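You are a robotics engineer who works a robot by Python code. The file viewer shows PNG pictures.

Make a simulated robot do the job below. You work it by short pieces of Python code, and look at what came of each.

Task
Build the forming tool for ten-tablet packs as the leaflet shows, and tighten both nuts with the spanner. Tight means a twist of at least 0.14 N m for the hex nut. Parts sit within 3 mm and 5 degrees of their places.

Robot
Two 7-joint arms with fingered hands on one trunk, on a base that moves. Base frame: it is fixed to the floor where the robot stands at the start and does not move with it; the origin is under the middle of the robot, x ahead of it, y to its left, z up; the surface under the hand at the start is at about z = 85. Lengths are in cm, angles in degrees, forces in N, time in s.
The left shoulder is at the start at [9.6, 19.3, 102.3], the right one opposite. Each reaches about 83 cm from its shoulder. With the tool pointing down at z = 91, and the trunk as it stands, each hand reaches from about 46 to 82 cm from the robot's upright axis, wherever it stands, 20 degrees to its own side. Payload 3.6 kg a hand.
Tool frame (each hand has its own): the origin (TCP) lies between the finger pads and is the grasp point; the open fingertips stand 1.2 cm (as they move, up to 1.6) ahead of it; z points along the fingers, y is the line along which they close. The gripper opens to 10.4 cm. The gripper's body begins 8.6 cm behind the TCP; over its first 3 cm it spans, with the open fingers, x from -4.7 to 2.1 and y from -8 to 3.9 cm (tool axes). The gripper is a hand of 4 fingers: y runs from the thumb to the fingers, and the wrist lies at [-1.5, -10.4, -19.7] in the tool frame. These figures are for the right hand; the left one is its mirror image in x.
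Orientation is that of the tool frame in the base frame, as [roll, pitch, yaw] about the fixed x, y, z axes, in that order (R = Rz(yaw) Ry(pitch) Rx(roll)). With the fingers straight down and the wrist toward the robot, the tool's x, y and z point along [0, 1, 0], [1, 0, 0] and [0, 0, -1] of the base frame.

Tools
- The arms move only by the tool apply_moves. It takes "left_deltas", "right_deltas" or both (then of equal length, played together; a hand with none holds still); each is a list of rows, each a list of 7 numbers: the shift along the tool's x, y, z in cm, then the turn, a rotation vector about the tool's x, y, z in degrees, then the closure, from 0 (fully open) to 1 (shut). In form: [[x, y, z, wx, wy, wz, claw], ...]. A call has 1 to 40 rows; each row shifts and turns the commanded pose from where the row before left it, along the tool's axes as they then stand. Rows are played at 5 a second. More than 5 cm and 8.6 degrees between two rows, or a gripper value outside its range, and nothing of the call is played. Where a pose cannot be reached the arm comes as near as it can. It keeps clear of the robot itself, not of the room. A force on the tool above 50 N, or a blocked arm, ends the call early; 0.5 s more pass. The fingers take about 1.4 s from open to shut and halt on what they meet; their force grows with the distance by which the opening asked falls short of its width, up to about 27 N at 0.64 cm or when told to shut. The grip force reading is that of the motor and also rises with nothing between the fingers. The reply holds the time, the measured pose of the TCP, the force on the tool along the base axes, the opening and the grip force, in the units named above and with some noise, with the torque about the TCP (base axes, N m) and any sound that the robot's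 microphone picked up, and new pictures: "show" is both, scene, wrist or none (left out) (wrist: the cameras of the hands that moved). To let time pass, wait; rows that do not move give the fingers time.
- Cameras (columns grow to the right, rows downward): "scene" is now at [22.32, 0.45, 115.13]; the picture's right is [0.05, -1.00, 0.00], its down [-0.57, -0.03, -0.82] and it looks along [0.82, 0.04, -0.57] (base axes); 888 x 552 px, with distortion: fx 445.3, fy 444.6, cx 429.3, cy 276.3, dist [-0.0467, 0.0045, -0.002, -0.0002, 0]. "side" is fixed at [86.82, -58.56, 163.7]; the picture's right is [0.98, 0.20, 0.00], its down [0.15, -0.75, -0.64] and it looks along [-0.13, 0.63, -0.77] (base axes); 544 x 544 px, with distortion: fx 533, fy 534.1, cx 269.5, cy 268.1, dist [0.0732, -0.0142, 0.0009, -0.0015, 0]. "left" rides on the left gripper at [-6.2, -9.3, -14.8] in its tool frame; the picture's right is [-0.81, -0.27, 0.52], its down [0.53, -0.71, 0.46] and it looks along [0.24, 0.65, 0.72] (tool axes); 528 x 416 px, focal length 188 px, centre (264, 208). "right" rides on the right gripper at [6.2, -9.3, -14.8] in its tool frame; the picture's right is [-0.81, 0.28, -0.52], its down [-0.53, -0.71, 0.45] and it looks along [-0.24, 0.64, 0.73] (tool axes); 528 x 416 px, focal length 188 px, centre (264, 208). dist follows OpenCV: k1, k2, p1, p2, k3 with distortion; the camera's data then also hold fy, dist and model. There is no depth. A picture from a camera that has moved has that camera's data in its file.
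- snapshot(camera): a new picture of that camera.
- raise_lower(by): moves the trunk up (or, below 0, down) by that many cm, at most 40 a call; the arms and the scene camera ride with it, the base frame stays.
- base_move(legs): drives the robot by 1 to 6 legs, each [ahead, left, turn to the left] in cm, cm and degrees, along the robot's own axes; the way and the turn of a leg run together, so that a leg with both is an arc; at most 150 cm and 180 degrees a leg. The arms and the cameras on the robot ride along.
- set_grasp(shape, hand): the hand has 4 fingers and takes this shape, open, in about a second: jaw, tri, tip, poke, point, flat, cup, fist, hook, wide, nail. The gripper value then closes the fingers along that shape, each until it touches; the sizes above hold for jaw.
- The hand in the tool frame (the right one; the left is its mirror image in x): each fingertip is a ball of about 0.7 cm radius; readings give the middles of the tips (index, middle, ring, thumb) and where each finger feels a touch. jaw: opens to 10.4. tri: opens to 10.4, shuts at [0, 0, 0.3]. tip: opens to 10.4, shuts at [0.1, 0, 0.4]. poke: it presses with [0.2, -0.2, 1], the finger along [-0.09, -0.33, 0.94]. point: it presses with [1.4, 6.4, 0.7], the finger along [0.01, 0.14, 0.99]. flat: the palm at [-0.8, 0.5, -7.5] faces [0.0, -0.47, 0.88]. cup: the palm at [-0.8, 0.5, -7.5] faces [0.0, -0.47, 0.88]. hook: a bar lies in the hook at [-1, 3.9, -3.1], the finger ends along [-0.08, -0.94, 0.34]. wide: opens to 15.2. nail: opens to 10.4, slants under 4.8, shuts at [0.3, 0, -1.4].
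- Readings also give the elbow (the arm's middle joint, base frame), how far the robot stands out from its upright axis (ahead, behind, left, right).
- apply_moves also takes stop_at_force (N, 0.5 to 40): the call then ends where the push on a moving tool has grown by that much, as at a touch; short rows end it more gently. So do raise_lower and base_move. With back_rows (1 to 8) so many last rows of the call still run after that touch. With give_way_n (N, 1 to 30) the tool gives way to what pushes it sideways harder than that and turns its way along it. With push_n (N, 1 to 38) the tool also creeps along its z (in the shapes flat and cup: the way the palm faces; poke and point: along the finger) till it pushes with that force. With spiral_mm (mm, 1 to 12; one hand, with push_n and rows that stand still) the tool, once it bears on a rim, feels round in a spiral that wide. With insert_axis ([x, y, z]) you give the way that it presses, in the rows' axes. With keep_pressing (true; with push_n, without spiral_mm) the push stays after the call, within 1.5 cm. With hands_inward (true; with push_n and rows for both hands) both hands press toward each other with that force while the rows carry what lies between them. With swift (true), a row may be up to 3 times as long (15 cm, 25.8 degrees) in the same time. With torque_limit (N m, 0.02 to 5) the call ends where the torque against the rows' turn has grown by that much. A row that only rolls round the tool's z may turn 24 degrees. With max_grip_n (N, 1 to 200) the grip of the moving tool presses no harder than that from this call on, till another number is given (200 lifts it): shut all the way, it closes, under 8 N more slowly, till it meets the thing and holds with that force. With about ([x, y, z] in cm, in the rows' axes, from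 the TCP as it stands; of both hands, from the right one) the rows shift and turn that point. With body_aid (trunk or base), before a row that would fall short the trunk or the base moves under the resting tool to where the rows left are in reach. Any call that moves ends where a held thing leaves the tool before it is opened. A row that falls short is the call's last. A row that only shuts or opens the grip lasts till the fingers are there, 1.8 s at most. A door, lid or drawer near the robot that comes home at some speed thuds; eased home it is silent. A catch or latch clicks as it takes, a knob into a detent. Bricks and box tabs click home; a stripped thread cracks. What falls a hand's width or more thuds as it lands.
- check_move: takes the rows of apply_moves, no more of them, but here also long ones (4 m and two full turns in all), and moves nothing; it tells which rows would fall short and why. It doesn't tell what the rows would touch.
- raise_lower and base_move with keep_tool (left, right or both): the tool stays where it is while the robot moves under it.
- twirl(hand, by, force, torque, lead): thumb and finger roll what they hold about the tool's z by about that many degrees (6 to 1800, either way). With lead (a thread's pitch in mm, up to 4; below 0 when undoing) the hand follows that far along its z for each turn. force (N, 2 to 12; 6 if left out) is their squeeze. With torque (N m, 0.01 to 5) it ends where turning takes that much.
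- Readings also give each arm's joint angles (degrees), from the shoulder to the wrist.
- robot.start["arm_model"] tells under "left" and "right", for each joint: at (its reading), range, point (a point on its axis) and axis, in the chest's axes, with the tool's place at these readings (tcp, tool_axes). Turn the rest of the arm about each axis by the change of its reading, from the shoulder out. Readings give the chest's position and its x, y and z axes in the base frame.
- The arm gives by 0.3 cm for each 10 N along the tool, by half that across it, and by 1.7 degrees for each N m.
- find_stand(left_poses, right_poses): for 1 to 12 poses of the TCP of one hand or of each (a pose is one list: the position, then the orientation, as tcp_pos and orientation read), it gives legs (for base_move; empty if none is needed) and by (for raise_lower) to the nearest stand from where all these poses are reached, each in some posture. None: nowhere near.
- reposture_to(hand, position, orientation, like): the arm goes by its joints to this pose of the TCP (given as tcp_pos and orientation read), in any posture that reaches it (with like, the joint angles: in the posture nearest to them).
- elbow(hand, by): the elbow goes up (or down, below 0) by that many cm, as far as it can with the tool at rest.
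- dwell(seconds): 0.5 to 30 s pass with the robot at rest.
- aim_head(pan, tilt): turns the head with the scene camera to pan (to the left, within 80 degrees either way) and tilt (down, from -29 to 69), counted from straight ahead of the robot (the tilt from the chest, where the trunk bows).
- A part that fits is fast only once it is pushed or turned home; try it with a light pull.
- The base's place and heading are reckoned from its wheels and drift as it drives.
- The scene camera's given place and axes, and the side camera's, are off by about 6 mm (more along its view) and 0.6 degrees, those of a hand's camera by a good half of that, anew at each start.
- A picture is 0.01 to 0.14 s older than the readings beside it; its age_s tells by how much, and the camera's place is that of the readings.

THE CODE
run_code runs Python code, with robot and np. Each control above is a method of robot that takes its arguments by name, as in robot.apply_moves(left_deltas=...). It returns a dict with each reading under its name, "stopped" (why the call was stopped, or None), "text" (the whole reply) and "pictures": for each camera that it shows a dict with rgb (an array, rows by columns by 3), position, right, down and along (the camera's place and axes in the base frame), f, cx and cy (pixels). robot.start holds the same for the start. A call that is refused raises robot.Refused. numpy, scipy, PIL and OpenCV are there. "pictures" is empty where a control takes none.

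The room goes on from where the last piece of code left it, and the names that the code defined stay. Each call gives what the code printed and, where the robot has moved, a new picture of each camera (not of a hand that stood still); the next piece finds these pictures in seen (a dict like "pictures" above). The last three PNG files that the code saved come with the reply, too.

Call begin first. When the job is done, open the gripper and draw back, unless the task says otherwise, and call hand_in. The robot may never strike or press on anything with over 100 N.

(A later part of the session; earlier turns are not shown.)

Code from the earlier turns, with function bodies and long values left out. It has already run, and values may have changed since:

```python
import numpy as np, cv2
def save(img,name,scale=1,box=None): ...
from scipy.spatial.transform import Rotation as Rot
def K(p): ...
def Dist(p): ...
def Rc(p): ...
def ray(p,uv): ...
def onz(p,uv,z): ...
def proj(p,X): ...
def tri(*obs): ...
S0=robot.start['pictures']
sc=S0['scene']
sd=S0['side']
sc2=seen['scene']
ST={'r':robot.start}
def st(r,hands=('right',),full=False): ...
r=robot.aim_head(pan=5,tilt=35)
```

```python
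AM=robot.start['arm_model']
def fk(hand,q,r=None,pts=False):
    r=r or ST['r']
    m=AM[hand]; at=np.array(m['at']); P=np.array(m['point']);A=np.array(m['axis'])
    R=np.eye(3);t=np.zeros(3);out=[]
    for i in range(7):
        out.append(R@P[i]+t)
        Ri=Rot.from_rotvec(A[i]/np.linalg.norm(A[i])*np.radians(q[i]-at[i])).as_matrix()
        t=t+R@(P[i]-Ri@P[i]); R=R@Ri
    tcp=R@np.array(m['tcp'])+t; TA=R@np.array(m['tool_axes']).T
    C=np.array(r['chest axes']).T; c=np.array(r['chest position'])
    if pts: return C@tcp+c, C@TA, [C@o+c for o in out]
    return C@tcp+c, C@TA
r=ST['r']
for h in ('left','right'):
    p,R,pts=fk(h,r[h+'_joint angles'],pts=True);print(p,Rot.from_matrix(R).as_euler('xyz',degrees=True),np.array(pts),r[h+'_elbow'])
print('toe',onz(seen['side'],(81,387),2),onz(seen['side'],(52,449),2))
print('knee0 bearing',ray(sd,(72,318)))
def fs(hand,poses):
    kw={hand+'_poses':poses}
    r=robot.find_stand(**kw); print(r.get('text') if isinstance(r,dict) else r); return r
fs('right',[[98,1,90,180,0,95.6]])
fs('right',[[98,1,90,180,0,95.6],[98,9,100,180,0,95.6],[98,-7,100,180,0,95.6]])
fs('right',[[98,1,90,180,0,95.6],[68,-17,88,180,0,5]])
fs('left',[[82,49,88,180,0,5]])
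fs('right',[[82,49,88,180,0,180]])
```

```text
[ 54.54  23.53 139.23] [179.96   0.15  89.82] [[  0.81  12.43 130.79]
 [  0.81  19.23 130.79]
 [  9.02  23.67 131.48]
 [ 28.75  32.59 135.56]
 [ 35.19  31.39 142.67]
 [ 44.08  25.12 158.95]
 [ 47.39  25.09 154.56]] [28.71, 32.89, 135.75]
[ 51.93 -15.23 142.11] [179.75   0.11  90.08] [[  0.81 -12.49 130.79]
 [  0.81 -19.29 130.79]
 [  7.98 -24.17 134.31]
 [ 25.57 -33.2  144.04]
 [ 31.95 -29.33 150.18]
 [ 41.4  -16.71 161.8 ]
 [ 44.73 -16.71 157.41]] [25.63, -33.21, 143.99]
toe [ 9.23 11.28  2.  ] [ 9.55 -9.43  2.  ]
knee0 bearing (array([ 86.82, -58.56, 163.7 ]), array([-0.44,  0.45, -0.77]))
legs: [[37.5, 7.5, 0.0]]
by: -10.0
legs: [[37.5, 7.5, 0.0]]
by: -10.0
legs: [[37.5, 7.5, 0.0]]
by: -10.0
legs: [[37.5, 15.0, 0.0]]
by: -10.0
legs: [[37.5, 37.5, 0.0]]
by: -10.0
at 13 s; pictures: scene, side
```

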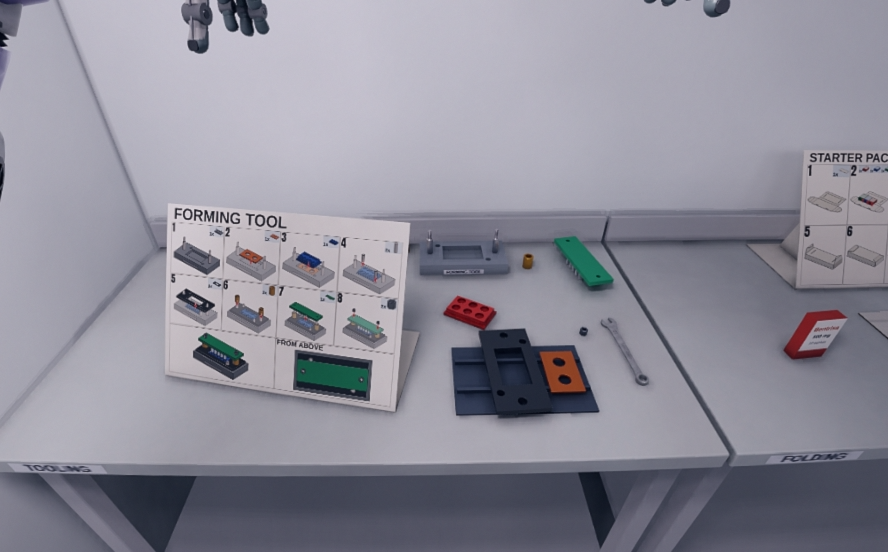

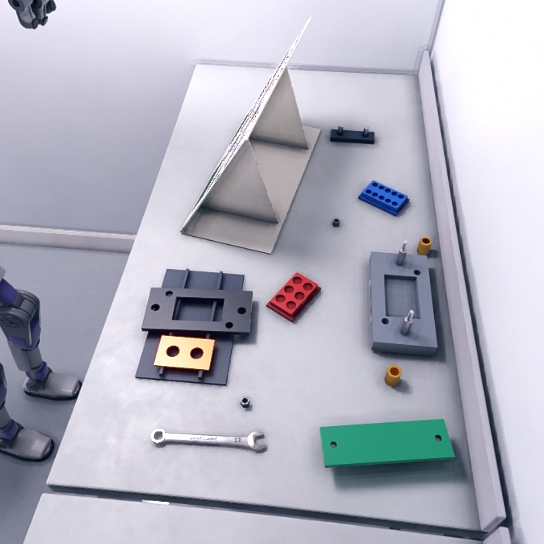

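```python
from scipy.optimize import least_squares
CH=np.array([[103.54,7.75,36.8],[112.61,6.0,31.7],[122.81,3.68,23.2],[131.07,-1.35,8.5]])
def chest(x,y,hd,z):
    cx=np.interp(z,CH[:,0],CH[:,1]);pt=np.interp(z,CH[:,0],CH[:,2])
    Rz=Rot.from_euler('z',hd,degrees=True).as_matrix()
    C=Rz@Rot.from_euler('y',pt,degrees=True).as_matrix()
    return {'chest axes':C.T,'chest position':np.array([x,y,z])+Rz@np.array([cx,0,0])}
def eul(o): return Rot.from_euler('xyz',o,degrees=True).as_matrix()
def rv(a,th):
    a=a/np.linalg.norm(a);Kk=np.array([[0,-a[2],a[1]],[a[2],0,-a[0]],[-a[1],a[0],0]])
    return np.eye(3)+np.sin(th)*Kk+(1-np.cos(th))*Kk@Kk
def fkj(hand,q,r):
    m=AM[hand]; at=m['at']; P=np.array(m['point']);A=np.array(m['axis'])
    R=np.array(r['chest axes']).T;t=np.array(r['chest position'],float);out=[];ax=[]
    for i in range(7):
        out.append(R@P[i]+t);ax.append(R@A[i])
        Ri=rv(A[i],np.radians(q[i]-at[i]))
        t=t+R@(P[i]-Ri@P[i]); R=R@Ri
    tcp=R@np.array(m['tcp'])+t; TA=R@np.array(m['tool_axes']).T
    out=np.array(out);ax=np.array(ax)
    J=np.vstack([np.cross(ax,tcp-out).T,ax.T*20])
    return tcp,TA,out,J
def ik(hand,p,R,r,q0,it=80):
    rg=np.array(AM[hand]['range']);q=np.array(q0,float)
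    for k in range(it):
        t,TA,out,J=fkj(hand,q,r)
        e=np.r_[p-t,20*Rot.from_matrix(R@TA.T).as_rotvec()]
        if np.linalg.norm(e)<0.05: return q,0,out
        W=np.ones(7)
        for _ in range(3):
            Jw=J*W
            dq=np.degrees(W*(Jw.T@np.linalg.solve(Jw@Jw.T+2*np.eye(6),e)))
            bad=((q<=rg[:,0]+1e-6)&(dq<0))|((q>=rg[:,1]-1e-6)&(dq>0))
            if not bad.any():break
            W[bad]=0
        dq*=min(1,20/max(1e-9,abs(dq).max()))
        q=np.clip(q+dq,rg[:,0],rg[:,1])
    return q,np.linalg.norm(e),out
LEAF=np.array([[54.8,10.4,85.5],[69.7,9.2,112.3],[73.1,50.5,112.3],[58.2,51.7,85.5]])
LEAFPTS=np.array([LEAF[0]+(LEAF[1]-LEAF[0])*a+(LEAF[2]-LEAF[1])*b for a in np.linspace(0,1,16) for b in np.linspace(0,1,22)])
def leafclear(out,tcp):
    ch=[out[1],out[3],out[5],out[6],tcp]
    d=[]
    for a,b in zip(ch[:-1],ch[1:]):
        S=a+np.linspace(0,1,12)[:,None]*(b-a)
        d.append(np.linalg.norm(S[:,None]-LEAFPTS[None],axis=2).min())
    return np.round(d,1)
def sols(hand,p,o,r,n=12,seed=0):
    rs=np.random.RandomState(seed);rg=np.array(AM[hand]['range']);R=eul(o) if np.ndim(o)==1 else o;S=[]
    for i in range(n):
        q0=np.array(AM[hand]['at'])+rs.randn(7)*np.array([25,20,45,20,50,30,60])*(i>0)
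        q0=np.clip(q0,rg[:,0],rg[:,1])
        q,e,out=ik(hand,np.array(p,float),R,r,q0)
        if e<0.1: S.append((q,out,np.minimum(q-rg[:,0],rg[:,1]-q).min()))
    return S
r0=chest(30,5,5.6,112)
for yaw in (0,30,60,95,130,160,186):
    for p in ([98,1,90],[68,-15,89],[85,-10,89]):
        S=sols('right',p,[180,0,yaw],r0,6)
        if S:
            q,out,m=max(S,key=lambda s:s[2]);print(yaw,p,len(S),q.round(),out[3].round())
        else: print(yaw,p,'none')
```

```text
0 [98, 1, 90] none
0 [68, -15, 89] 6 [ 148.   44. -124.  135.  -87.  103.    1.] [ 64. -31. 120.]
0 [85, -10, 89] 6 [ 139.   27. -119.   92.  -90.  103.  -26.] [ 69. -23. 118.]
30 [98, 1, 90] 6 [ 129.    5. -110.   52. -107.   93.  -69.] [ 71. -10. 114.]
30 [68, -15, 89] none
30 [85, -10, 89] 6 [ 139.   36. -115.  107. -108.   98.  -45.] [ 67. -27. 117.]
60 [98, 1, 90] 6 [ 129.   19. -104.   72. -118.   81.  -86.] [ 71. -18. 114.]
60 [68, -15, 89] none
60 [85, -10, 89] 6 [ 137.   47. -112.  117. -122.   86.  -71.] [ 64. -32. 116.]
95 [98, 1, 90] 6 [ 126.   30.  -98.   81. -117.   63. -120.] [ 69. -24. 112.]
95 [68, -15, 89] none
95 [85, -10, 89] 6 [ 101.   59.  -69.  120. -130.   79. -120.] [ 60. -37. 105.]
130 [98, 1, 90] none
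130 [68, -15, 89] none
130 [85, -10, 89] 6 [ 123.   65.  -95.  112. -101.   50. -164.] [ 58. -39. 111.]
160 [98, 1, 90] none
160 [68, -15, 89] none
160 [85, -10, 89] none
186 [98, 1, 90] none
186 [68, -15, 89] none
186 [85, -10, 89] none
at 13 s; pictures: none, as the robot has not moved
```

```python
def best(hand,p,o,r,n=8):
    S=sols(hand,p,o,r,n)
    if not S: return None
    L=[(leafclear(out,np.array(p,float)),q,out,m) for q,out,m in S]
    return max(L,key=lambda s:s[0].min())
for hand,p,stands,yaws in [('right',[82,49,88],[(28,35,5.6,122),(28,25,20,122),(30,35,5.6,128)],(150,186,210)),
                           ('left',[82,49,88],[(26,25,5.6,122),(26,35,5.6,118)],(-20,5,40)),
                           ('right',[94,30,87],[(30,10,5.6,112),(30,20,5.6,120),(29,30,5.6,120)],(70,110,160)),
                           ('right',[85,20,86],[(28,5,5.6,106),(28,10,5.6,118)],(130,160,186)),
                           ('right',[102,15,87],[(30,5,5.6,106),(30,15,5.6,112)],(100,130,160))]:
    for s in stands:
        for yaw in yaws:
            b=best(hand,p,[180,0,yaw],chest(*s))
            print(hand,p,s,yaw,None if b is None else (b[0],b[1].round(),b[2][3].round()))
```

```text
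right [82, 49, 88] (28, 35, 5.6, 122) 150 (array([ 9. ,  2.1,  7.5, 10.7]), array([ 115.,   11., -119.,   79.,  -97.,   27., -158.]), array([ 67.,  16., 121.]))
right [82, 49, 88] (28, 35, 5.6, 122) 186 None
right [82, 49, 88] (28, 35, 5.6, 122) 210 None
right [82, 49, 88] (28, 25, 20, 122) 150 (array([ 7.8,  3.8,  7.5, 10.7]), array([ 114.,   15., -117.,   77., -107.,   31., -143.]), array([ 71.,  14., 120.]))
right [82, 49, 88] (28, 25, 20, 122) 186 None
right [82, 49, 88] (28, 25, 20, 122) 210 None
right [82, 49, 88] (30, 35, 5.6, 128) 150 (array([14. ,  2.6,  7.5, 10.7]), array([ 104.,    2., -134.,   67.,  -79.,   14., -169.]), array([ 65.,  20., 125.]))
right [82, 49, 88] (30, 35, 5.6, 128) 186 None
right [82, 49, 88] (30, 35, 5.6, 128) 210 None
left [82, 49, 88] (26, 25, 5.6, 122) -20 (array([13.3,  4.9, 16.1, 16.1]), array([ 102.,   15.,  -98.,   16.,  131.,  -93., -118.]), array([ 59.,  53., 114.]))
left [82, 49, 88] (26, 25, 5.6, 122) 5 (array([21.1, 10.1, 13.8, 14.1]), array([101.,  35., -93.,  52., 126., -68., -85.]), array([ 55.,  63., 115.]))
left [82, 49, 88] (26, 25, 5.6, 122) 40 (array([27.3,  8.7,  9. , 10.3]), array([100.,  47., -94.,  78., 105., -42., -35.]), array([ 50.,  68., 116.]))
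left [82, 49, 88] (26, 35, 5.6, 118) -20 (array([19.5, 11.6, 16.1, 16.1]), array([109.,  21., -93.,  48., 125., -81., -94.]), array([ 60.,  66., 113.]))
left [82, 49, 88] (26, 35, 5.6, 118) 5 (array([25.2, 12.7, 13.8, 14.1]), array([106.,  32., -88.,  68., 116., -63., -64.]), array([ 57.,  72., 112.]))
left [82, 49, 88] (26, 35, 5.6, 118) 40 (array([26.3,  9. ,  9. , 10.3]), array([ 84.,  36., -57.,  89.,  72., -64., -14.]), array([ 52.,  73., 104.]))
right [94, 30, 87] (30, 10, 5.6, 112) 70 None
right [94, 30, 87] (30, 10, 5.6, 112) 110 (array([ 8.8,  6.8, 14.7, 19.4]), array([ 105.,   -8.,  -65.,   54., -145.,   72., -138.]), array([ 68.,   1., 103.]))
right [94, 30, 87] (30, 10, 5.6, 112) 160 None
right [94, 30, 87] (30, 20, 5.6, 120) 70 (array([ 3.6,  1.9, 13.3, 18.2]), array([ 111.,   -4., -110.,   52., -121.,   70.,  -85.]), array([ 68.,   9., 115.]))
right [94, 30, 87] (30, 20, 5.6, 120) 110 (array([ 7.7,  4.3, 14.7, 19.4]), array([  97.,   10.,  -83.,   65., -135.,   59., -132.]), array([ 68.,   2., 110.]))
right [94, 30, 87] (30, 20, 5.6, 120) 160 None
right [94, 30, 87] (29, 30, 5.6, 120) 70 (array([ 5. ,  3. , 13.3, 18.2]), array([ 114.,   13., -112.,   70., -124.,   68.,  -83.]), array([ 68.,  10., 117.]))
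right [94, 30, 87] (29, 30, 5.6, 120) 110 (array([ 7.4,  3.4, 14.8, 19.4]), array([ 114.,   24., -112.,   75., -118.,   41., -124.]), array([ 67.,   4., 117.]))
right [94, 30, 87] (29, 30, 5.6, 120) 160 None
right [85, 20, 86] (28, 5, 5.6, 106) 130 (array([21.6, 10. , 10.2, 14.4]), array([  98.,    6.,  -52.,   89., -140.,   88., -154.]), array([ 67., -11.,  92.]))
right [85, 20, 86] (28, 5, 5.6, 106) 160 None
right [85, 20, 86] (28, 5, 5.6, 106) 186 None
right [85, 20, 86] (28, 10, 5.6, 118) 130 (array([23.2,  8.5, 10.2, 14.4]), array([  96.,   20.,  -80.,   86., -130.,   59., -145.]), array([ 65., -14., 107.]))
right [85, 20, 86] (28, 10, 5.6, 118) 160 None
right [85, 20, 86] (28, 10, 5.6, 118) 186 None
right [102, 15, 87] (30, 5, 5.6, 106) 100 (array([19. , 16. , 22.7, 27.1]), array([ 121.,    2.,  -75.,   49., -128.,   70., -137.]), array([ 72.,  -9., 103.]))
right [102, 15, 87] (30, 5, 5.6, 106) 130 None
right [102, 15, 87] (30, 5, 5.6, 106) 160 None
right [102, 15, 87] (30, 15, 5.6, 112) 100 (array([16. , 14.4, 22.7, 27.1]), array([ 108.,   17.,  -70.,   61., -132.,   67., -140.]), array([ 70.,  -7., 104.]))
right [102, 15, 87] (30, 15, 5.6, 112) 130 None
right [102, 15, 87] (30, 15, 5.6, 112) 160 None
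at 13 s; pictures: none, as the robot has not moved
```

```python
def flip(q):
    q=np.array(q,float).copy();w=lambda a:(a+180)%360-180
    q[4]=w(q[4]+180);q[5]=-q[5];q[6]=w(q[6]+180);return q
r=ST['r'];qf=flip(r['right_joint angles']);print(qf,fk('right',qf)[0],Rot.from_matrix(fk('right',qf)[1]).as_euler('xyz',degrees=True))
def sols(hand,p,o,r,n=12,seed=0,fl=None):
    rs=np.random.RandomState(seed);rg=np.array(AM[hand]['range']);R=eul(o) if np.ndim(o)==1 else o;S=[]
    for i in range(n):
        base=np.array([115,25,-80,75,-120,65,-120.]) if hand=='right' else np.array([115,25,-80,75,-120,65,-80.])
        q0=base+rs.randn(7)*np.array([20,15,35,15,20,15,40])*(i>1)
        if (fl is None and i%2) or fl: q0=flip(q0)
        q0=np.clip(q0,rg[:,0],rg[:,1])
        q,e,out=ik(hand,np.array(p,float),R,r,q0)
        if e<0.1: S.append((q,out,np.minimum(q-rg[:,0],rg[:,1]-q).min()))
    return S
for hand,p,stands,yaws in [('right',[82,49,88],[(28,35,5.6,122),(28,25,20,122),(30,35,5.6,128),(30,30,25,126)],(170,190,210)),
                           ('right',[94,30,87],[(30,10,5.6,112),(30,10,20,112)],(110,160)),
                           ('right',[85,20,86],[(28,5,5.6,106)],(160,186)),
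                           ('right',[98,1,92],[(30,5,5.6,106),(30,5,20,106)],(130,160,186))]:
    for s in stands:
        for yaw in yaws:
            b=best(hand,p,[180,0,yaw],chest(*s),10)
            print(hand,p,s,yaw,None if b is None else (b[0],b[1].round(),b[2][3].round()))
```

```text
[ 124.6   31.4  -70.7   75.1   77.2 -100.4   40.8] [ 51.94 -15.22 142.1 ] [179.74   0.11  90.08]
right [82, 49, 88] (28, 35, 5.6, 122) 170 (array([ 6.5,  2.4, 10.6, 13. ]), array([ 109.,   12., -110.,   69.,  112.,  -35.,  -29.]), array([ 67.,  16., 118.]))
right [82, 49, 88] (28, 35, 5.6, 122) 190 (array([ 5.4,  1.5, 13.8, 15. ]), array([ 105.,    7., -102.,   53.,  124.,  -52.,  -63.]), array([ 66.,  19., 116.]))
right [82, 49, 88] (28, 35, 5.6, 122) 210 (array([ 6.2,  1.2, 16.7, 16.8]), array([ 95.,  -7., -68.,  26.,  98., -81., -89.]), array([ 64.,  26., 112.]))
right [82, 49, 88] (28, 25, 20, 122) 170 (array([ 6.1,  4.4, 10.6, 13. ]), array([ 111.,   16., -112.,   68.,  104.,  -31.,  -14.]), array([ 71.,  14., 118.]))
right [82, 49, 88] (28, 25, 20, 122) 190 (array([ 3.7,  3.2, 13.9, 15.1]), array([ 105.,   12., -103.,   54.,  122.,  -46.,  -53.]), array([ 70.,  16., 116.]))
right [82, 49, 88] (28, 25, 20, 122) 210 (array([ 3.7,  1.2, 16.6, 16.8]), array([103.,   1., -98.,  29., 130., -68., -84.]), array([ 68.,  22., 115.]))
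right [82, 49, 88] (30, 35, 5.6, 128) 170 (array([ 9.3,  2.2, 10.5, 13. ]), array([  91.,    7., -109.,   55.,  116.,  -34.,  -41.]), array([ 65.,  18., 119.]))
right [82, 49, 88] (30, 35, 5.6, 128) 190 (array([11.7,  3.5, 13.9, 15.1]), array([  97.,   -9., -145.,   32.,    2.,   49.,   88.]), array([ 64.,  25., 121.]))
right [82, 49, 88] (30, 35, 5.6, 128) 210 None
right [82, 49, 88] (30, 30, 25, 126) 170 (array([11.3,  6.8, 10.5, 13. ]), array([ 107.,   26., -124.,   78.,  106.,  -20.,  -12.]), array([ 73.,  16., 123.]))
right [82, 49, 88] (30, 30, 25, 126) 190 (array([ 7.4,  6.3, 13.9, 15.1]), array([  97.,   26., -108.,   66.,  122.,  -39.,  -54.]), array([ 72.,  16., 119.]))
right [82, 49, 88] (30, 30, 25, 126) 210 (array([11.4,  8.2, 16.7, 16.9]), array([ 109.,   10., -145.,   50.,    1.,   50.,   78.]), array([ 71.,  24., 124.]))
right [94, 30, 87] (30, 10, 5.6, 112) 110 (array([ 8.8,  6.8, 14.7, 19.4]), array([ 105.,   -8.,  -65.,   53., -144.,   72., -138.]), array([ 68.,   1., 103.]))
right [94, 30, 87] (30, 10, 5.6, 112) 160 (array([ 8. ,  7.1, 21.9, 24.2]), array([113.,  -8., -72.,  32.,  87., -59., -31.]), array([ 69.,   2., 107.]))
right [94, 30, 87] (30, 10, 20, 112) 110 (array([11.6, 11.1, 14.7, 19.4]), array([  99.,   15.,  -60.,   76., -146.,   81., -131.]), array([ 73.,  -1., 100.]))
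right [94, 30, 87] (30, 10, 20, 112) 160 (array([13.5, 13.4, 21.9, 24.2]), array([109.,  21., -73.,  63.,  81., -59., -13.]), array([ 75.,  -4., 105.]))
right [85, 20, 86] (28, 5, 5.6, 106) 160 (array([23.8, 13.8, 14.6, 17.5]), array([108.,  12., -61.,  80.,  70., -73.,  -4.]), array([ 69., -14.,  97.]))
right [85, 20, 86] (28, 5, 5.6, 106) 186 (array([21.8, 16.1, 18.9, 20.3]), array([112.,   7., -62.,  64.,  89., -78., -40.]), array([ 69., -12.,  99.]))
right [98, 1, 92] (30, 5, 5.6, 106) 130 (array([30.4, 26.1, 26.6, 28. ]), array([ 128.,   34.,  -82.,   75.,  -95.,   63., -172.]), array([ 69., -26., 107.]))
right [98, 1, 92] (30, 5, 5.6, 106) 160 (array([29. , 28.8, 31.7, 31.7]), array([127.,  28., -77.,  56., 106., -72., -38.]), array([ 71., -23., 106.]))
right [98, 1, 92] (30, 5, 5.6, 106) 186 (array([20.8, 20.8, 34.4, 33.9]), array([130.,   7., -69.,  11., 106., -95., -82.]), array([ 72., -11., 108.]))
right [98, 1, 92] (30, 5, 20, 106) 130 (array([26.7, 26.5, 26.7, 28. ]), array([ 123.,   58.,  -75.,   90.,  -99.,   67., -168.]), array([ 71., -27., 105.]))
right [98, 1, 92] (30, 5, 20, 106) 160 (array([26.7, 30. , 31.7, 31.7]), array([ 141.,   54., -103.,   74.,  119.,  -61.,  -35.]), array([ 72., -25., 110.]))
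right [98, 1, 92] (30, 5, 20, 106) 186 (array([25.5, 29.3, 34.4, 33.9]), array([ 138.,   45., -101.,   55.,  133.,  -79.,  -69.]), array([ 74., -21., 110.]))
at 13 s; pictures: none, as the robot has not moved
```

```python
r=ST['r']
for q in ([150,15,-10,70,70,-60,38],[155,15,0,60,70,-70,38],[160,15,0,50,90,-90,20]):
    for c in (r,chest(30,5,5.6,106)):
        t,TA,out,J=fkj('left',q,c);print(q,t,Rot.from_matrix(TA).as_euler('xyz',degrees=True),'elbow',out[3],'wrist',out[5],leafclear(out,t))
```

```text
[150, 15, -10, 70, 70, -60, 38] [  9.79   7.17 194.49] [86.16  2.64 15.81] elbow [ 17.37  26.81 156.29] wrist [  5.53  25.7  182.69] [68.8 69.3 96.  97.6]
[150, 15, -10, 70, 70, -60, 38] [ 74.91  16.64 157.52] [94.25 28.52 23.65] elbow [ 62.45  35.15 120.05] wrist [ 64.    34.18 148.94] [12.2 12.2 37.5 39.5]
[155, 15, 0, 60, 70, -70, 38] [  8.39  12.87 195.56] [87.34 10.42 10.33] elbow [ 14.97  27.3  157.55] wrist [  4.37  31.68 184.13] [69.7 72.  98.2 99.6]
[155, 15, 0, 60, 70, -70, 38] [ 73.6   22.24 159.12] [93.19 36.91 18.34] elbow [ 60.85  35.48 122.26] wrist [ 63.03  40.1  150.75] [14.8 14.8 39.5 41.3]
[160, 15, 0, 50, 90, -90, 20] [  5.73  10.39 187.48] [113.84  -0.73   7.43] elbow [ 12.58  27.3  158.68] wrist [  4.36  32.67 185.92] [69.7 74.6 99.6 98.7]
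[160, 15, 0, 50, 90, -90, 20] [ 67.83  19.18 153.12] [117.59  26.03  13.88] elbow [ 59.24  35.33 124.35] wrist [ 63.73  41.17 152.35] [17.4 17.4 41.  40.9]
at 13 s; pictures: none, as the robot has not moved
```

```python
r=st(robot.raise_lower(by=-23),('left','right'));print(r['chest position'],r['chest axes'])
def goq(hand,q):
    t,TA,out,J=fkj(hand,q,ST['r'])
    o=Rot.from_matrix(TA).as_euler('xyz',degrees=True)
    r=robot.reposture_to(hand=hand,position=[float(x) for x in t],orientation=[float(x) for x in o],like=[float(x) for x in q])
    st(r,(hand,));print(r[hand+'_joint angles'],r[hand+'_elbow'],r['chest position'],r['stands out']);return r
QPARK=[160,15,0,55,70,-60,38]
t,TA,out,J=fkj('left',QPARK,ST['r']);print(t)
r=goq('left',QPARK)
```

```text
left t 16.5 pos [54.69, 23.54, 116.4] ori [180.0, -0.1, 90.0] F [-0.3, 0.1, -0.3] T [0.03, 0.03, 0.03] open 10.37 grip 0.1
right t 16.5 pos [51.88, -15.11, 119.28] ori [179.8, -0.1, 89.9] F [-0.1, -0.1, 0.2] T [-0.01, -0.02, -0.01] open 10.36 grip 0.1
[6.98, -0.06, 108.2] [[0.8269, 0.0, -0.5623], [0.0, 1.0, 0.0001], [0.5623, -0.0001, 0.8269]]
[ 40.9   15.06 167.84]
left t 18.4 pos [40.82, 15.02, 167.81] ori [80.9, 31.9, 5.5] F [0.0, -0.3, 0.4] T [-0.04, -0.03, -0.03] open 10.38 grip 0.1
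[160.6, 15.0, -0.2, 54.3, 70.1, -60.2, 38.0] [31.25, 27.6, 127.12] [7.01, -0.02, 108.07] [59.5, 28.4, 39.7, 43.4]
at 18 s; pictures: scene, right, left, side
```

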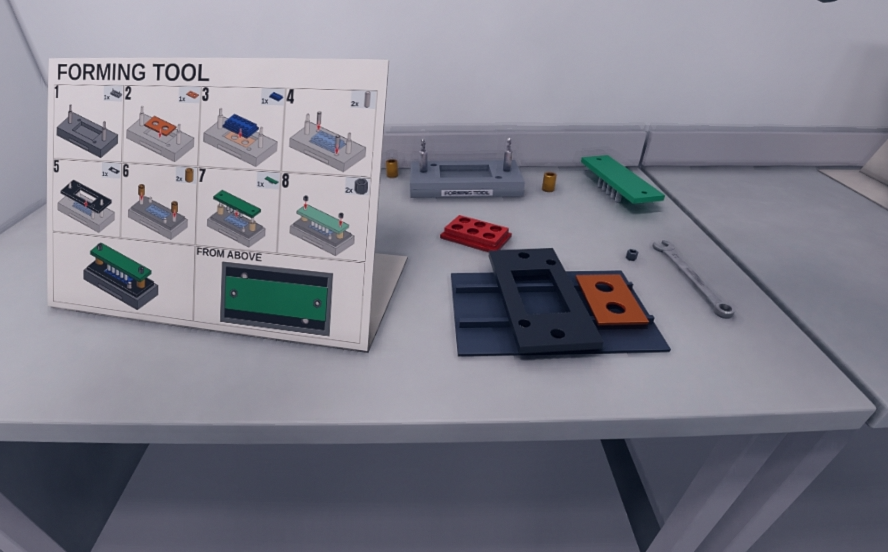

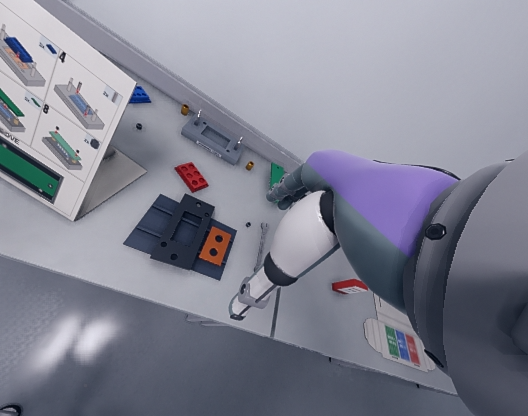

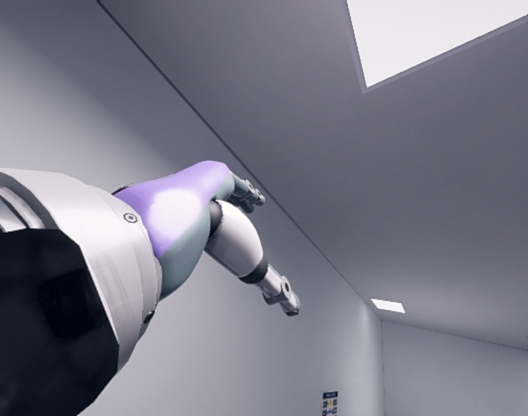

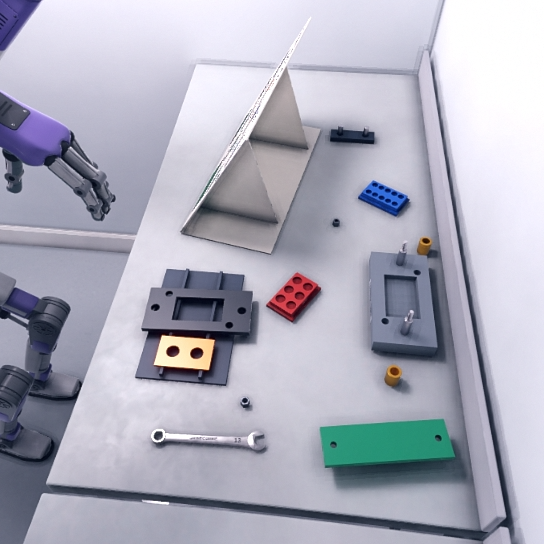

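```python
q=np.array(ST['r']['right_joint angles']);print(q)
qm=q.copy();qm[4:]=[-15,0,-40]
qf=flip(q);qf[5]=max(qf[5],-105)
for qq in (qm,qf): print(fkj('right',qq,ST['r'])[0])
r=goq('right',qm)
r=goq('right',qf)
```

```text
[ 147.5   36.2  -58.9   92.3 -101.2  112.7 -129.1]
[ 47.72  -3.69 155.9 ]
[ 53.4  -12.93 120.34]
right t 21.3 pos [47.63, -3.67, 155.97] ori [-11.4, 6.0, -13.0] F [0.7, -0.1, 0.3] T [-0.01, 0.01, -0.01] open 10.36 grip 0.0
[148.0, 36.2, -59.3, 92.2, -18.5, -0.1, -36.0] [32.34, -35.69, 119.0] [6.94, -0.02, 107.9] [50.8, 28.4, 39.6, 43.5]
right t 24.2 pos [53.24, -12.83, 120.11] ori [175.0, -4.6, 93.7] F [0.0, 1.0, 0.3] T [0.0, 0.04, 0.0] open 10.37 grip 0.1
[150.8, 38.1, -64.9, 93.2, 82.2, -101.2, 52.1] [31.56, -36.13, 120.15] [6.88, -0.02, 108.27] [60.8, 28.4, 39.7, 44.1]
at 24 s; pictures: scene, right, side
```

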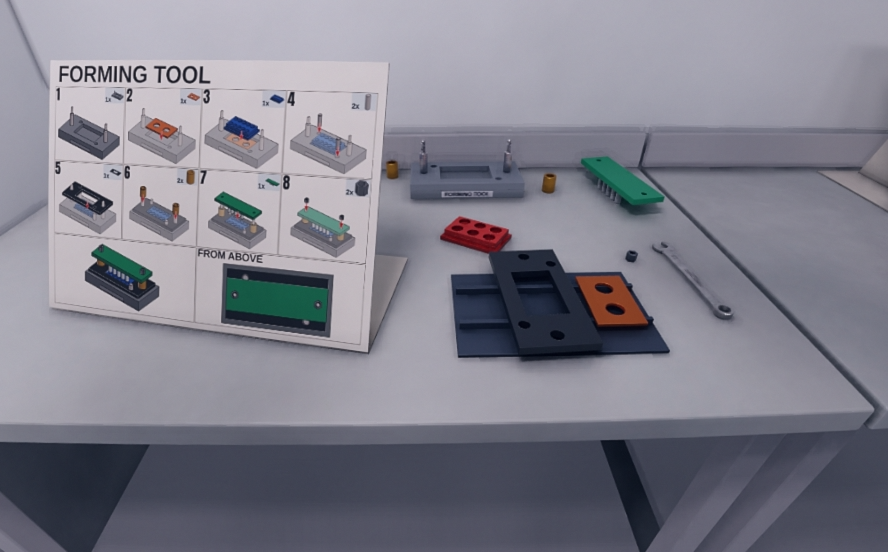

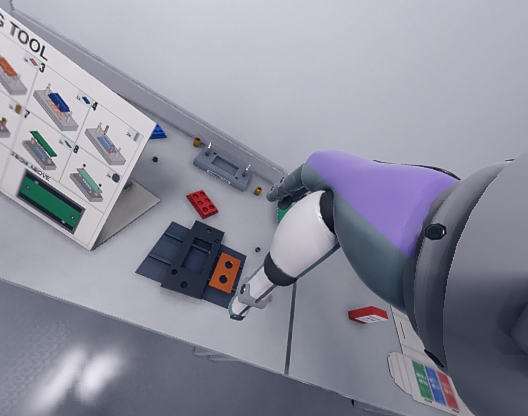

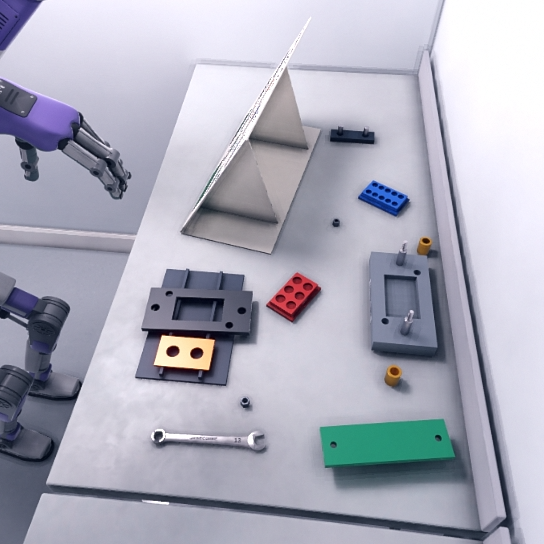

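```python
CL={'left':0.,'right':0.}
def pose(h='right',r=None):
    r=r or ST['r']; return np.array(r[h+'_tcp_pos'],float),eul(r[h+'_orientation'])
def down(yaw): return eul([180,0,yaw])
def mkrows(p0,R0,p1,R1,claw,step=3.,ang=7.,n=None):
    p1=np.array(p1,float);w=Rot.from_matrix(R0.T@R1).as_rotvec()
    if n is None: n=max(1,int(np.ceil(max(np.linalg.norm(p1-p0)/step,np.degrees(np.linalg.norm(w))/ang))))
    rows=[];R=R0.copy();dR=Rot.from_rotvec(w/n).as_matrix()
    for i in range(n):
        d=R.T@((p1-p0)/n); rows.append([float(x) for x in np.r_[d,np.degrees(w/n),claw]]);R=R@dR
    return rows
def play(h,rows,quiet=False,**kw):
    kw.setdefault('show','none')
    for i in range(0,len(rows),40):
        r=robot.apply_moves(**{h+'_deltas':rows[i:i+40]},**kw);ST['r']=r
        CL[h]=rows[min(i+39,len(rows)-1)][6]
        if r['stopped']: break
    if not quiet or r['stopped']: st(r,(h,))
    return r
def goto(p=None,R=None,h='right',claw=None,step=3.,ang=7.,n=None,check=True,quiet=False,**kw):
    p0,R0=pose(h)
    if p is None: p=p0
    if R is None: R=R0
    elif np.ndim(R)==0: R=down(R)
    rows=mkrows(p0,R0,p,R,CL[h] if claw is None else claw,step,ang,n)
    return play(h,rows,quiet,**kw)
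def chk(p,R,h='right'):
    p0,R0=pose(h)
    if np.ndim(R)==0: R=down(R)
    c=robot.check_move(**{h+'_deltas':mkrows(p0,R0,p,R,CL[h],4.5,8)[:40]});print(c['text'] if 'text' in c else c);return c
def snap(c):
    r=robot.snapshot(camera=c)
    return r['pictures'][c]
def base(legs,**kw):
    r=robot.base_move(legs=legs,**kw);ST['r']=r
    print('base',r['robot x, y, heading'],r['stopped'],r['time'],r['chest position'],r['right_tcp_pos']);return r
def head(pan,tilt):
    r=robot.aim_head(pan=pan,tilt=tilt);ST['r']=r;return r['pictures']['scene']
r=goto([52,-16,112],100)
r=base([[20,0,5.6]]);print(r['text'])
p=head(0,40)
```

```text
right t 25.4 pos [52.1, -16.01, 112.12] ori [179.5, -0.5, 100.2] F [-0.3, 0.3, -0.1] T [0.02, 0.03, 0.01] open 10.37 grip 0.1
base [19.99, 0.95, 5.5] None 26.9 [27.37, 1.5, 108.32] [73.87, -10.04, 111.95]
time: 26.9
left_tcp_pos: [59.88, 19.89, 167.72]
left_orientation: [80.7, 32.2, 11.0]
left_force: [1.2, -0.5, -0.3]
left_ft_torque: [0.02, -0.01, -0.04]
left_opening: 10.38
left_grip_force: 0.0
left_shape: jaw
left_fingertips: [[-0.56, 5.79, 0.38], [1.16, 5.86, 0.44], [2.82, 5.96, 0.01], [-0.04, -5.93, 0.16]]
left_joint angles: [159.9, 15.1, -0.2, 55.2, 70.1, -60.2, 38.2]
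left_elbow: [48.68, 30.86, 127.31]
right_tcp_pos: [73.87, -10.04, 111.95]
right_orientation: [179.8, -0.3, 105.9]
right_force: [0.8, 0.4, -1.5]
right_ft_torque: [0.0, 0.05, 0.03]
right_opening: 10.37
right_grip_force: 0.1
right_shape: jaw
right_fingertips: [[0.59, 5.77, 0.3], [-1.04, 5.86, 0.38], [-2.84, 6.01, 0.07], [-0.02, -5.88, 0.2]]
right_joint angles: [141.5, 47.0, -64.6, 104.4, 83.5, -98.4, 46.0]
right_elbow: [54.27, -36.29, 115.42]
trunk travel left (down, up): [-30.1, 23.5]
robot x, y, heading: [19.99, 0.95, 5.5]
stands out: [60.3, 28.2, 39.6, 47.8]
chest position: [27.37, 1.5, 108.32]
chest axes: [[0.8215, 0.0816, -0.5644], [-0.0987, 0.9951, 0.0002], [0.5616, 0.0555, 0.8255]]
head pan, tilt: [5.1, 35.0]
at 28 s; pictures: scene, right, left, side
```

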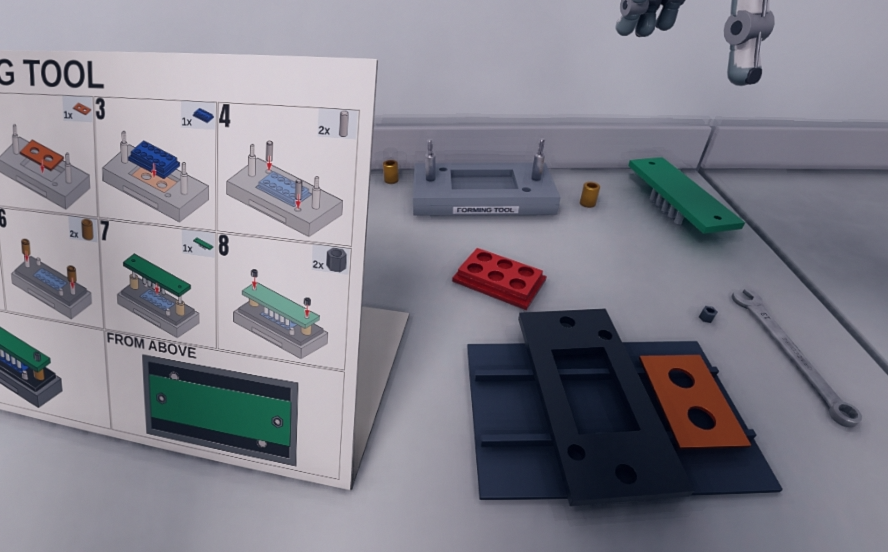

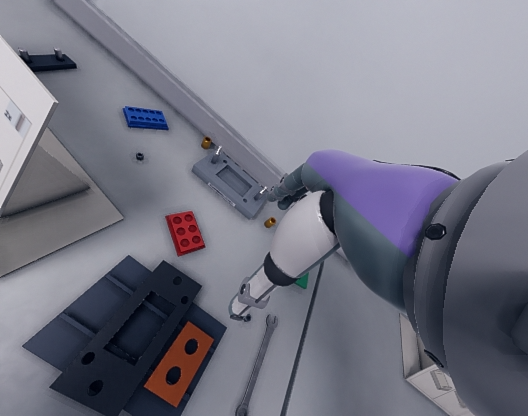

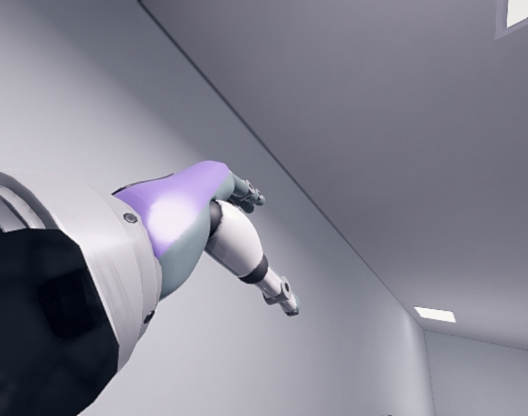

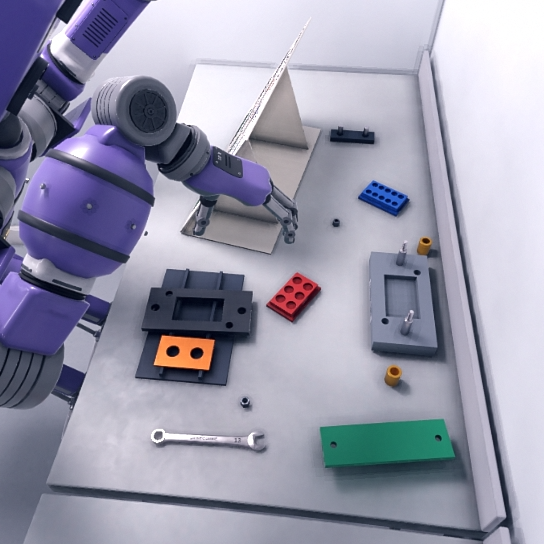

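```python
r=base([[7.5,2.5,0]])
p=head(-5,42);save(p['rgb'],'a.png',2)
chk([92,-4,104],100)
```

```text
base [27.14, 3.88, 5.8] None 29.6 [34.21, 4.7, 108.27] [80.69, -6.83, 112.09]
every row is in reach
right fingertips at the last pose, as now bent (base frame): [[97.5, -2.5, 103.6], [97.9, -4.2, 103.5], [98.3, -5.8, 103.9], [86.0, -5.2, 103.7]]
at 31 s; pictures: scene, right, left, side, a.png
```

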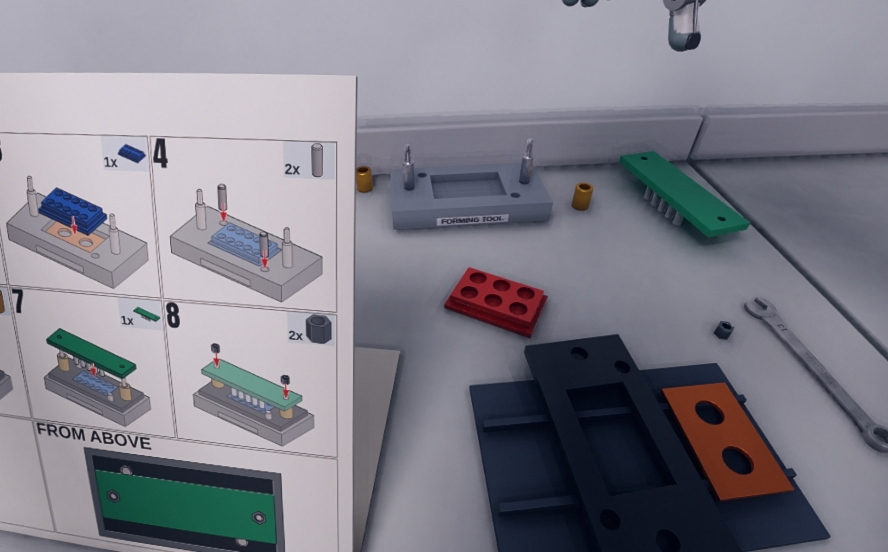

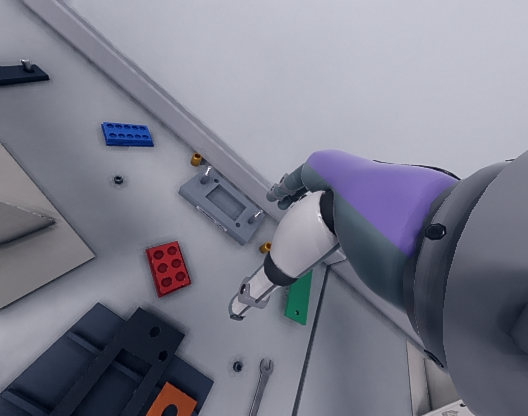

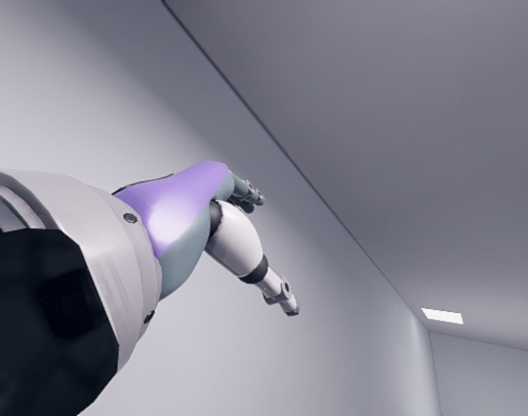

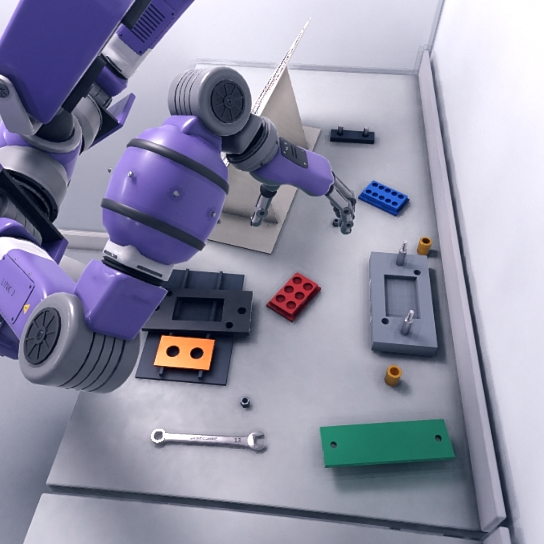

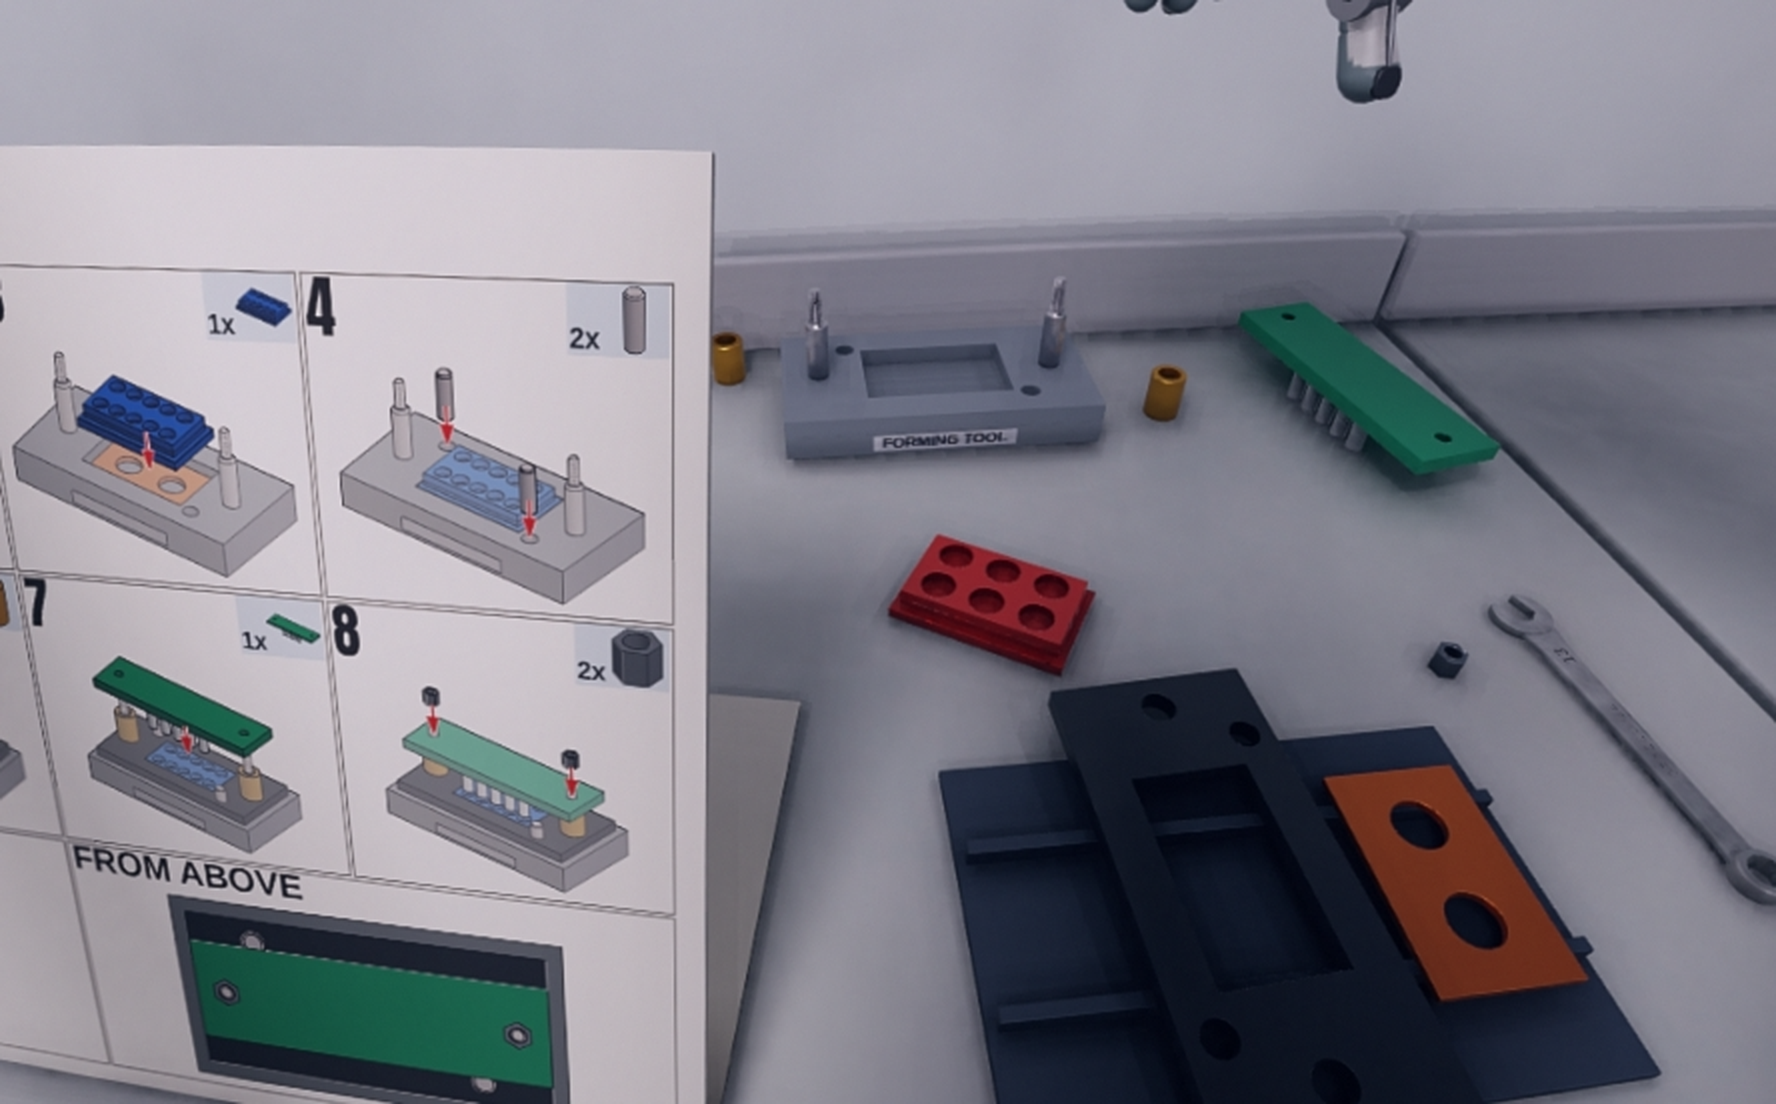

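```python
VIEWS=[]
def still(h='right',n=2):
    return play(h,[[0,0,0,0,0,0,CL[h]]]*n,quiet=True)
def view(cam='right'):
    p=dict(snap(cam));p['cam']=cam;return p
def tilt(yaw,ax=0,ay=0): return down(yaw)@Rot.from_rotvec(np.radians([ax,ay,0])).as_matrix()
poses=[([92,-4,104],tilt(100)),([97,-5,100],tilt(95)),([95,-8,101],tilt(60)),([92,-6,101],tilt(140)),([88,-8,100],tilt(120,0,15)),([85,-8,97],tilt(95,15,0)),([82,-10,96],tilt(150))]
for P,R in poses:
    r=goto(P,R);still()
    if r['stopped']:break
    VIEWS.append(view());print(ST['r']['right_joint angles'],ST['r']['right_elbow'],ST['r']['chest position'])
def sheet(ims,name,cols=3,scale=1):
    h=max(i.shape[0] for i in ims);w=max(i.shape[1] for i in ims);rows=(len(ims)+cols-1)//cols
    S=np.zeros((rows*h,cols*w,3),np.uint8)
    for k,i in enumerate(ims): S[(k//cols)*h:(k//cols)*h+i.shape[0],(k%cols)*w:(k%cols)*w+i.shape[1]]=i
    save(S,name,scale)
sheet([v['rgb'] for v in VIEWS],'a.png')
```

```text
right t 32.2 pos [91.88, -4.03, 103.79] ori [-179.9, 0.2, 100.2] F [0.1, 0.0, -0.2] T [0.0, 0.0, -0.01] open 10.37 grip 0.1
[133.2, 37.1, -72.6, 87.2, 69.9, -86.9, 43.2] [65.47, -28.11, 112.09] [34.23, 4.75, 108.21]
right t 33.7 pos [96.9, -4.94, 100.11] ori [179.9, -0.2, 95.1] F [0.3, 0.1, 0.4] T [-0.03, -0.02, 0.0] open 10.37 grip 0.0
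[129.5, 33.0, -74.2, 75.9, 64.7, -81.3, 41.6] [66.99, -26.34, 110.22] [34.23, 4.75, 108.21]
right t 35.9 pos [94.82, -8.04, 101.09] ori [-179.8, -0.2, 60.1] F [0.5, 0.1, 0.3] T [0.03, 0.02, 0.03] open 10.37 grip 0.1
[131.8, 30.4, -77.4, 78.2, 55.8, -100.9, 75.7] [66.81, -24.8, 112.1] [34.19, 4.72, 108.51]
right t 39.3 pos [92.06, -5.94, 100.83] ori [-180.0, 0.0, 139.9] F [-1.0, 0.3, 0.0] T [-0.04, -0.04, 0.0] open 10.37 grip 0.0
[125.7, 40.6, -65.6, 77.2, 90.3, -78.2, -7.9] [64.96, -30.03, 108.99] [34.31, 4.71, 108.11]
right t 41.0 pos [87.98, -8.05, 99.86] ori [-180.0, -15.3, 120.2] F [-0.3, 0.6, 0.7] T [0.03, 0.0, -0.01] open 10.37 grip 0.0
[119.3, 52.0, -63.0, 91.0, 91.5, -74.0, 18.5] [60.76, -35.03, 107.25] [34.12, 4.73, 108.8]
right t 42.9 pos [84.87, -8.04, 97.19] ori [-164.9, 0.4, 94.9] F [0.2, 0.3, -0.5] T [0.01, -0.03, 0.0] open 10.37 grip 0.1
[127.3, 44.4, -72.6, 96.9, 76.8, -95.9, 50.5] [63.94, -31.76, 109.26] [34.24, 4.65, 108.2]
right t 45.6 pos [82.2, -10.11, 96.05] ori [179.7, 0.1, 149.8] F [-0.3, 0.2, -0.4] T [0.02, -0.03, 0.0] open 10.37 grip 0.1
[115.2, 59.8, -62.0, 103.8, 97.3, -74.1, -10.8] [57.94, -38.22, 105.69] [34.25, 4.65, 108.15]
at 46 s; pictures: scene, right, side, a.png
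```

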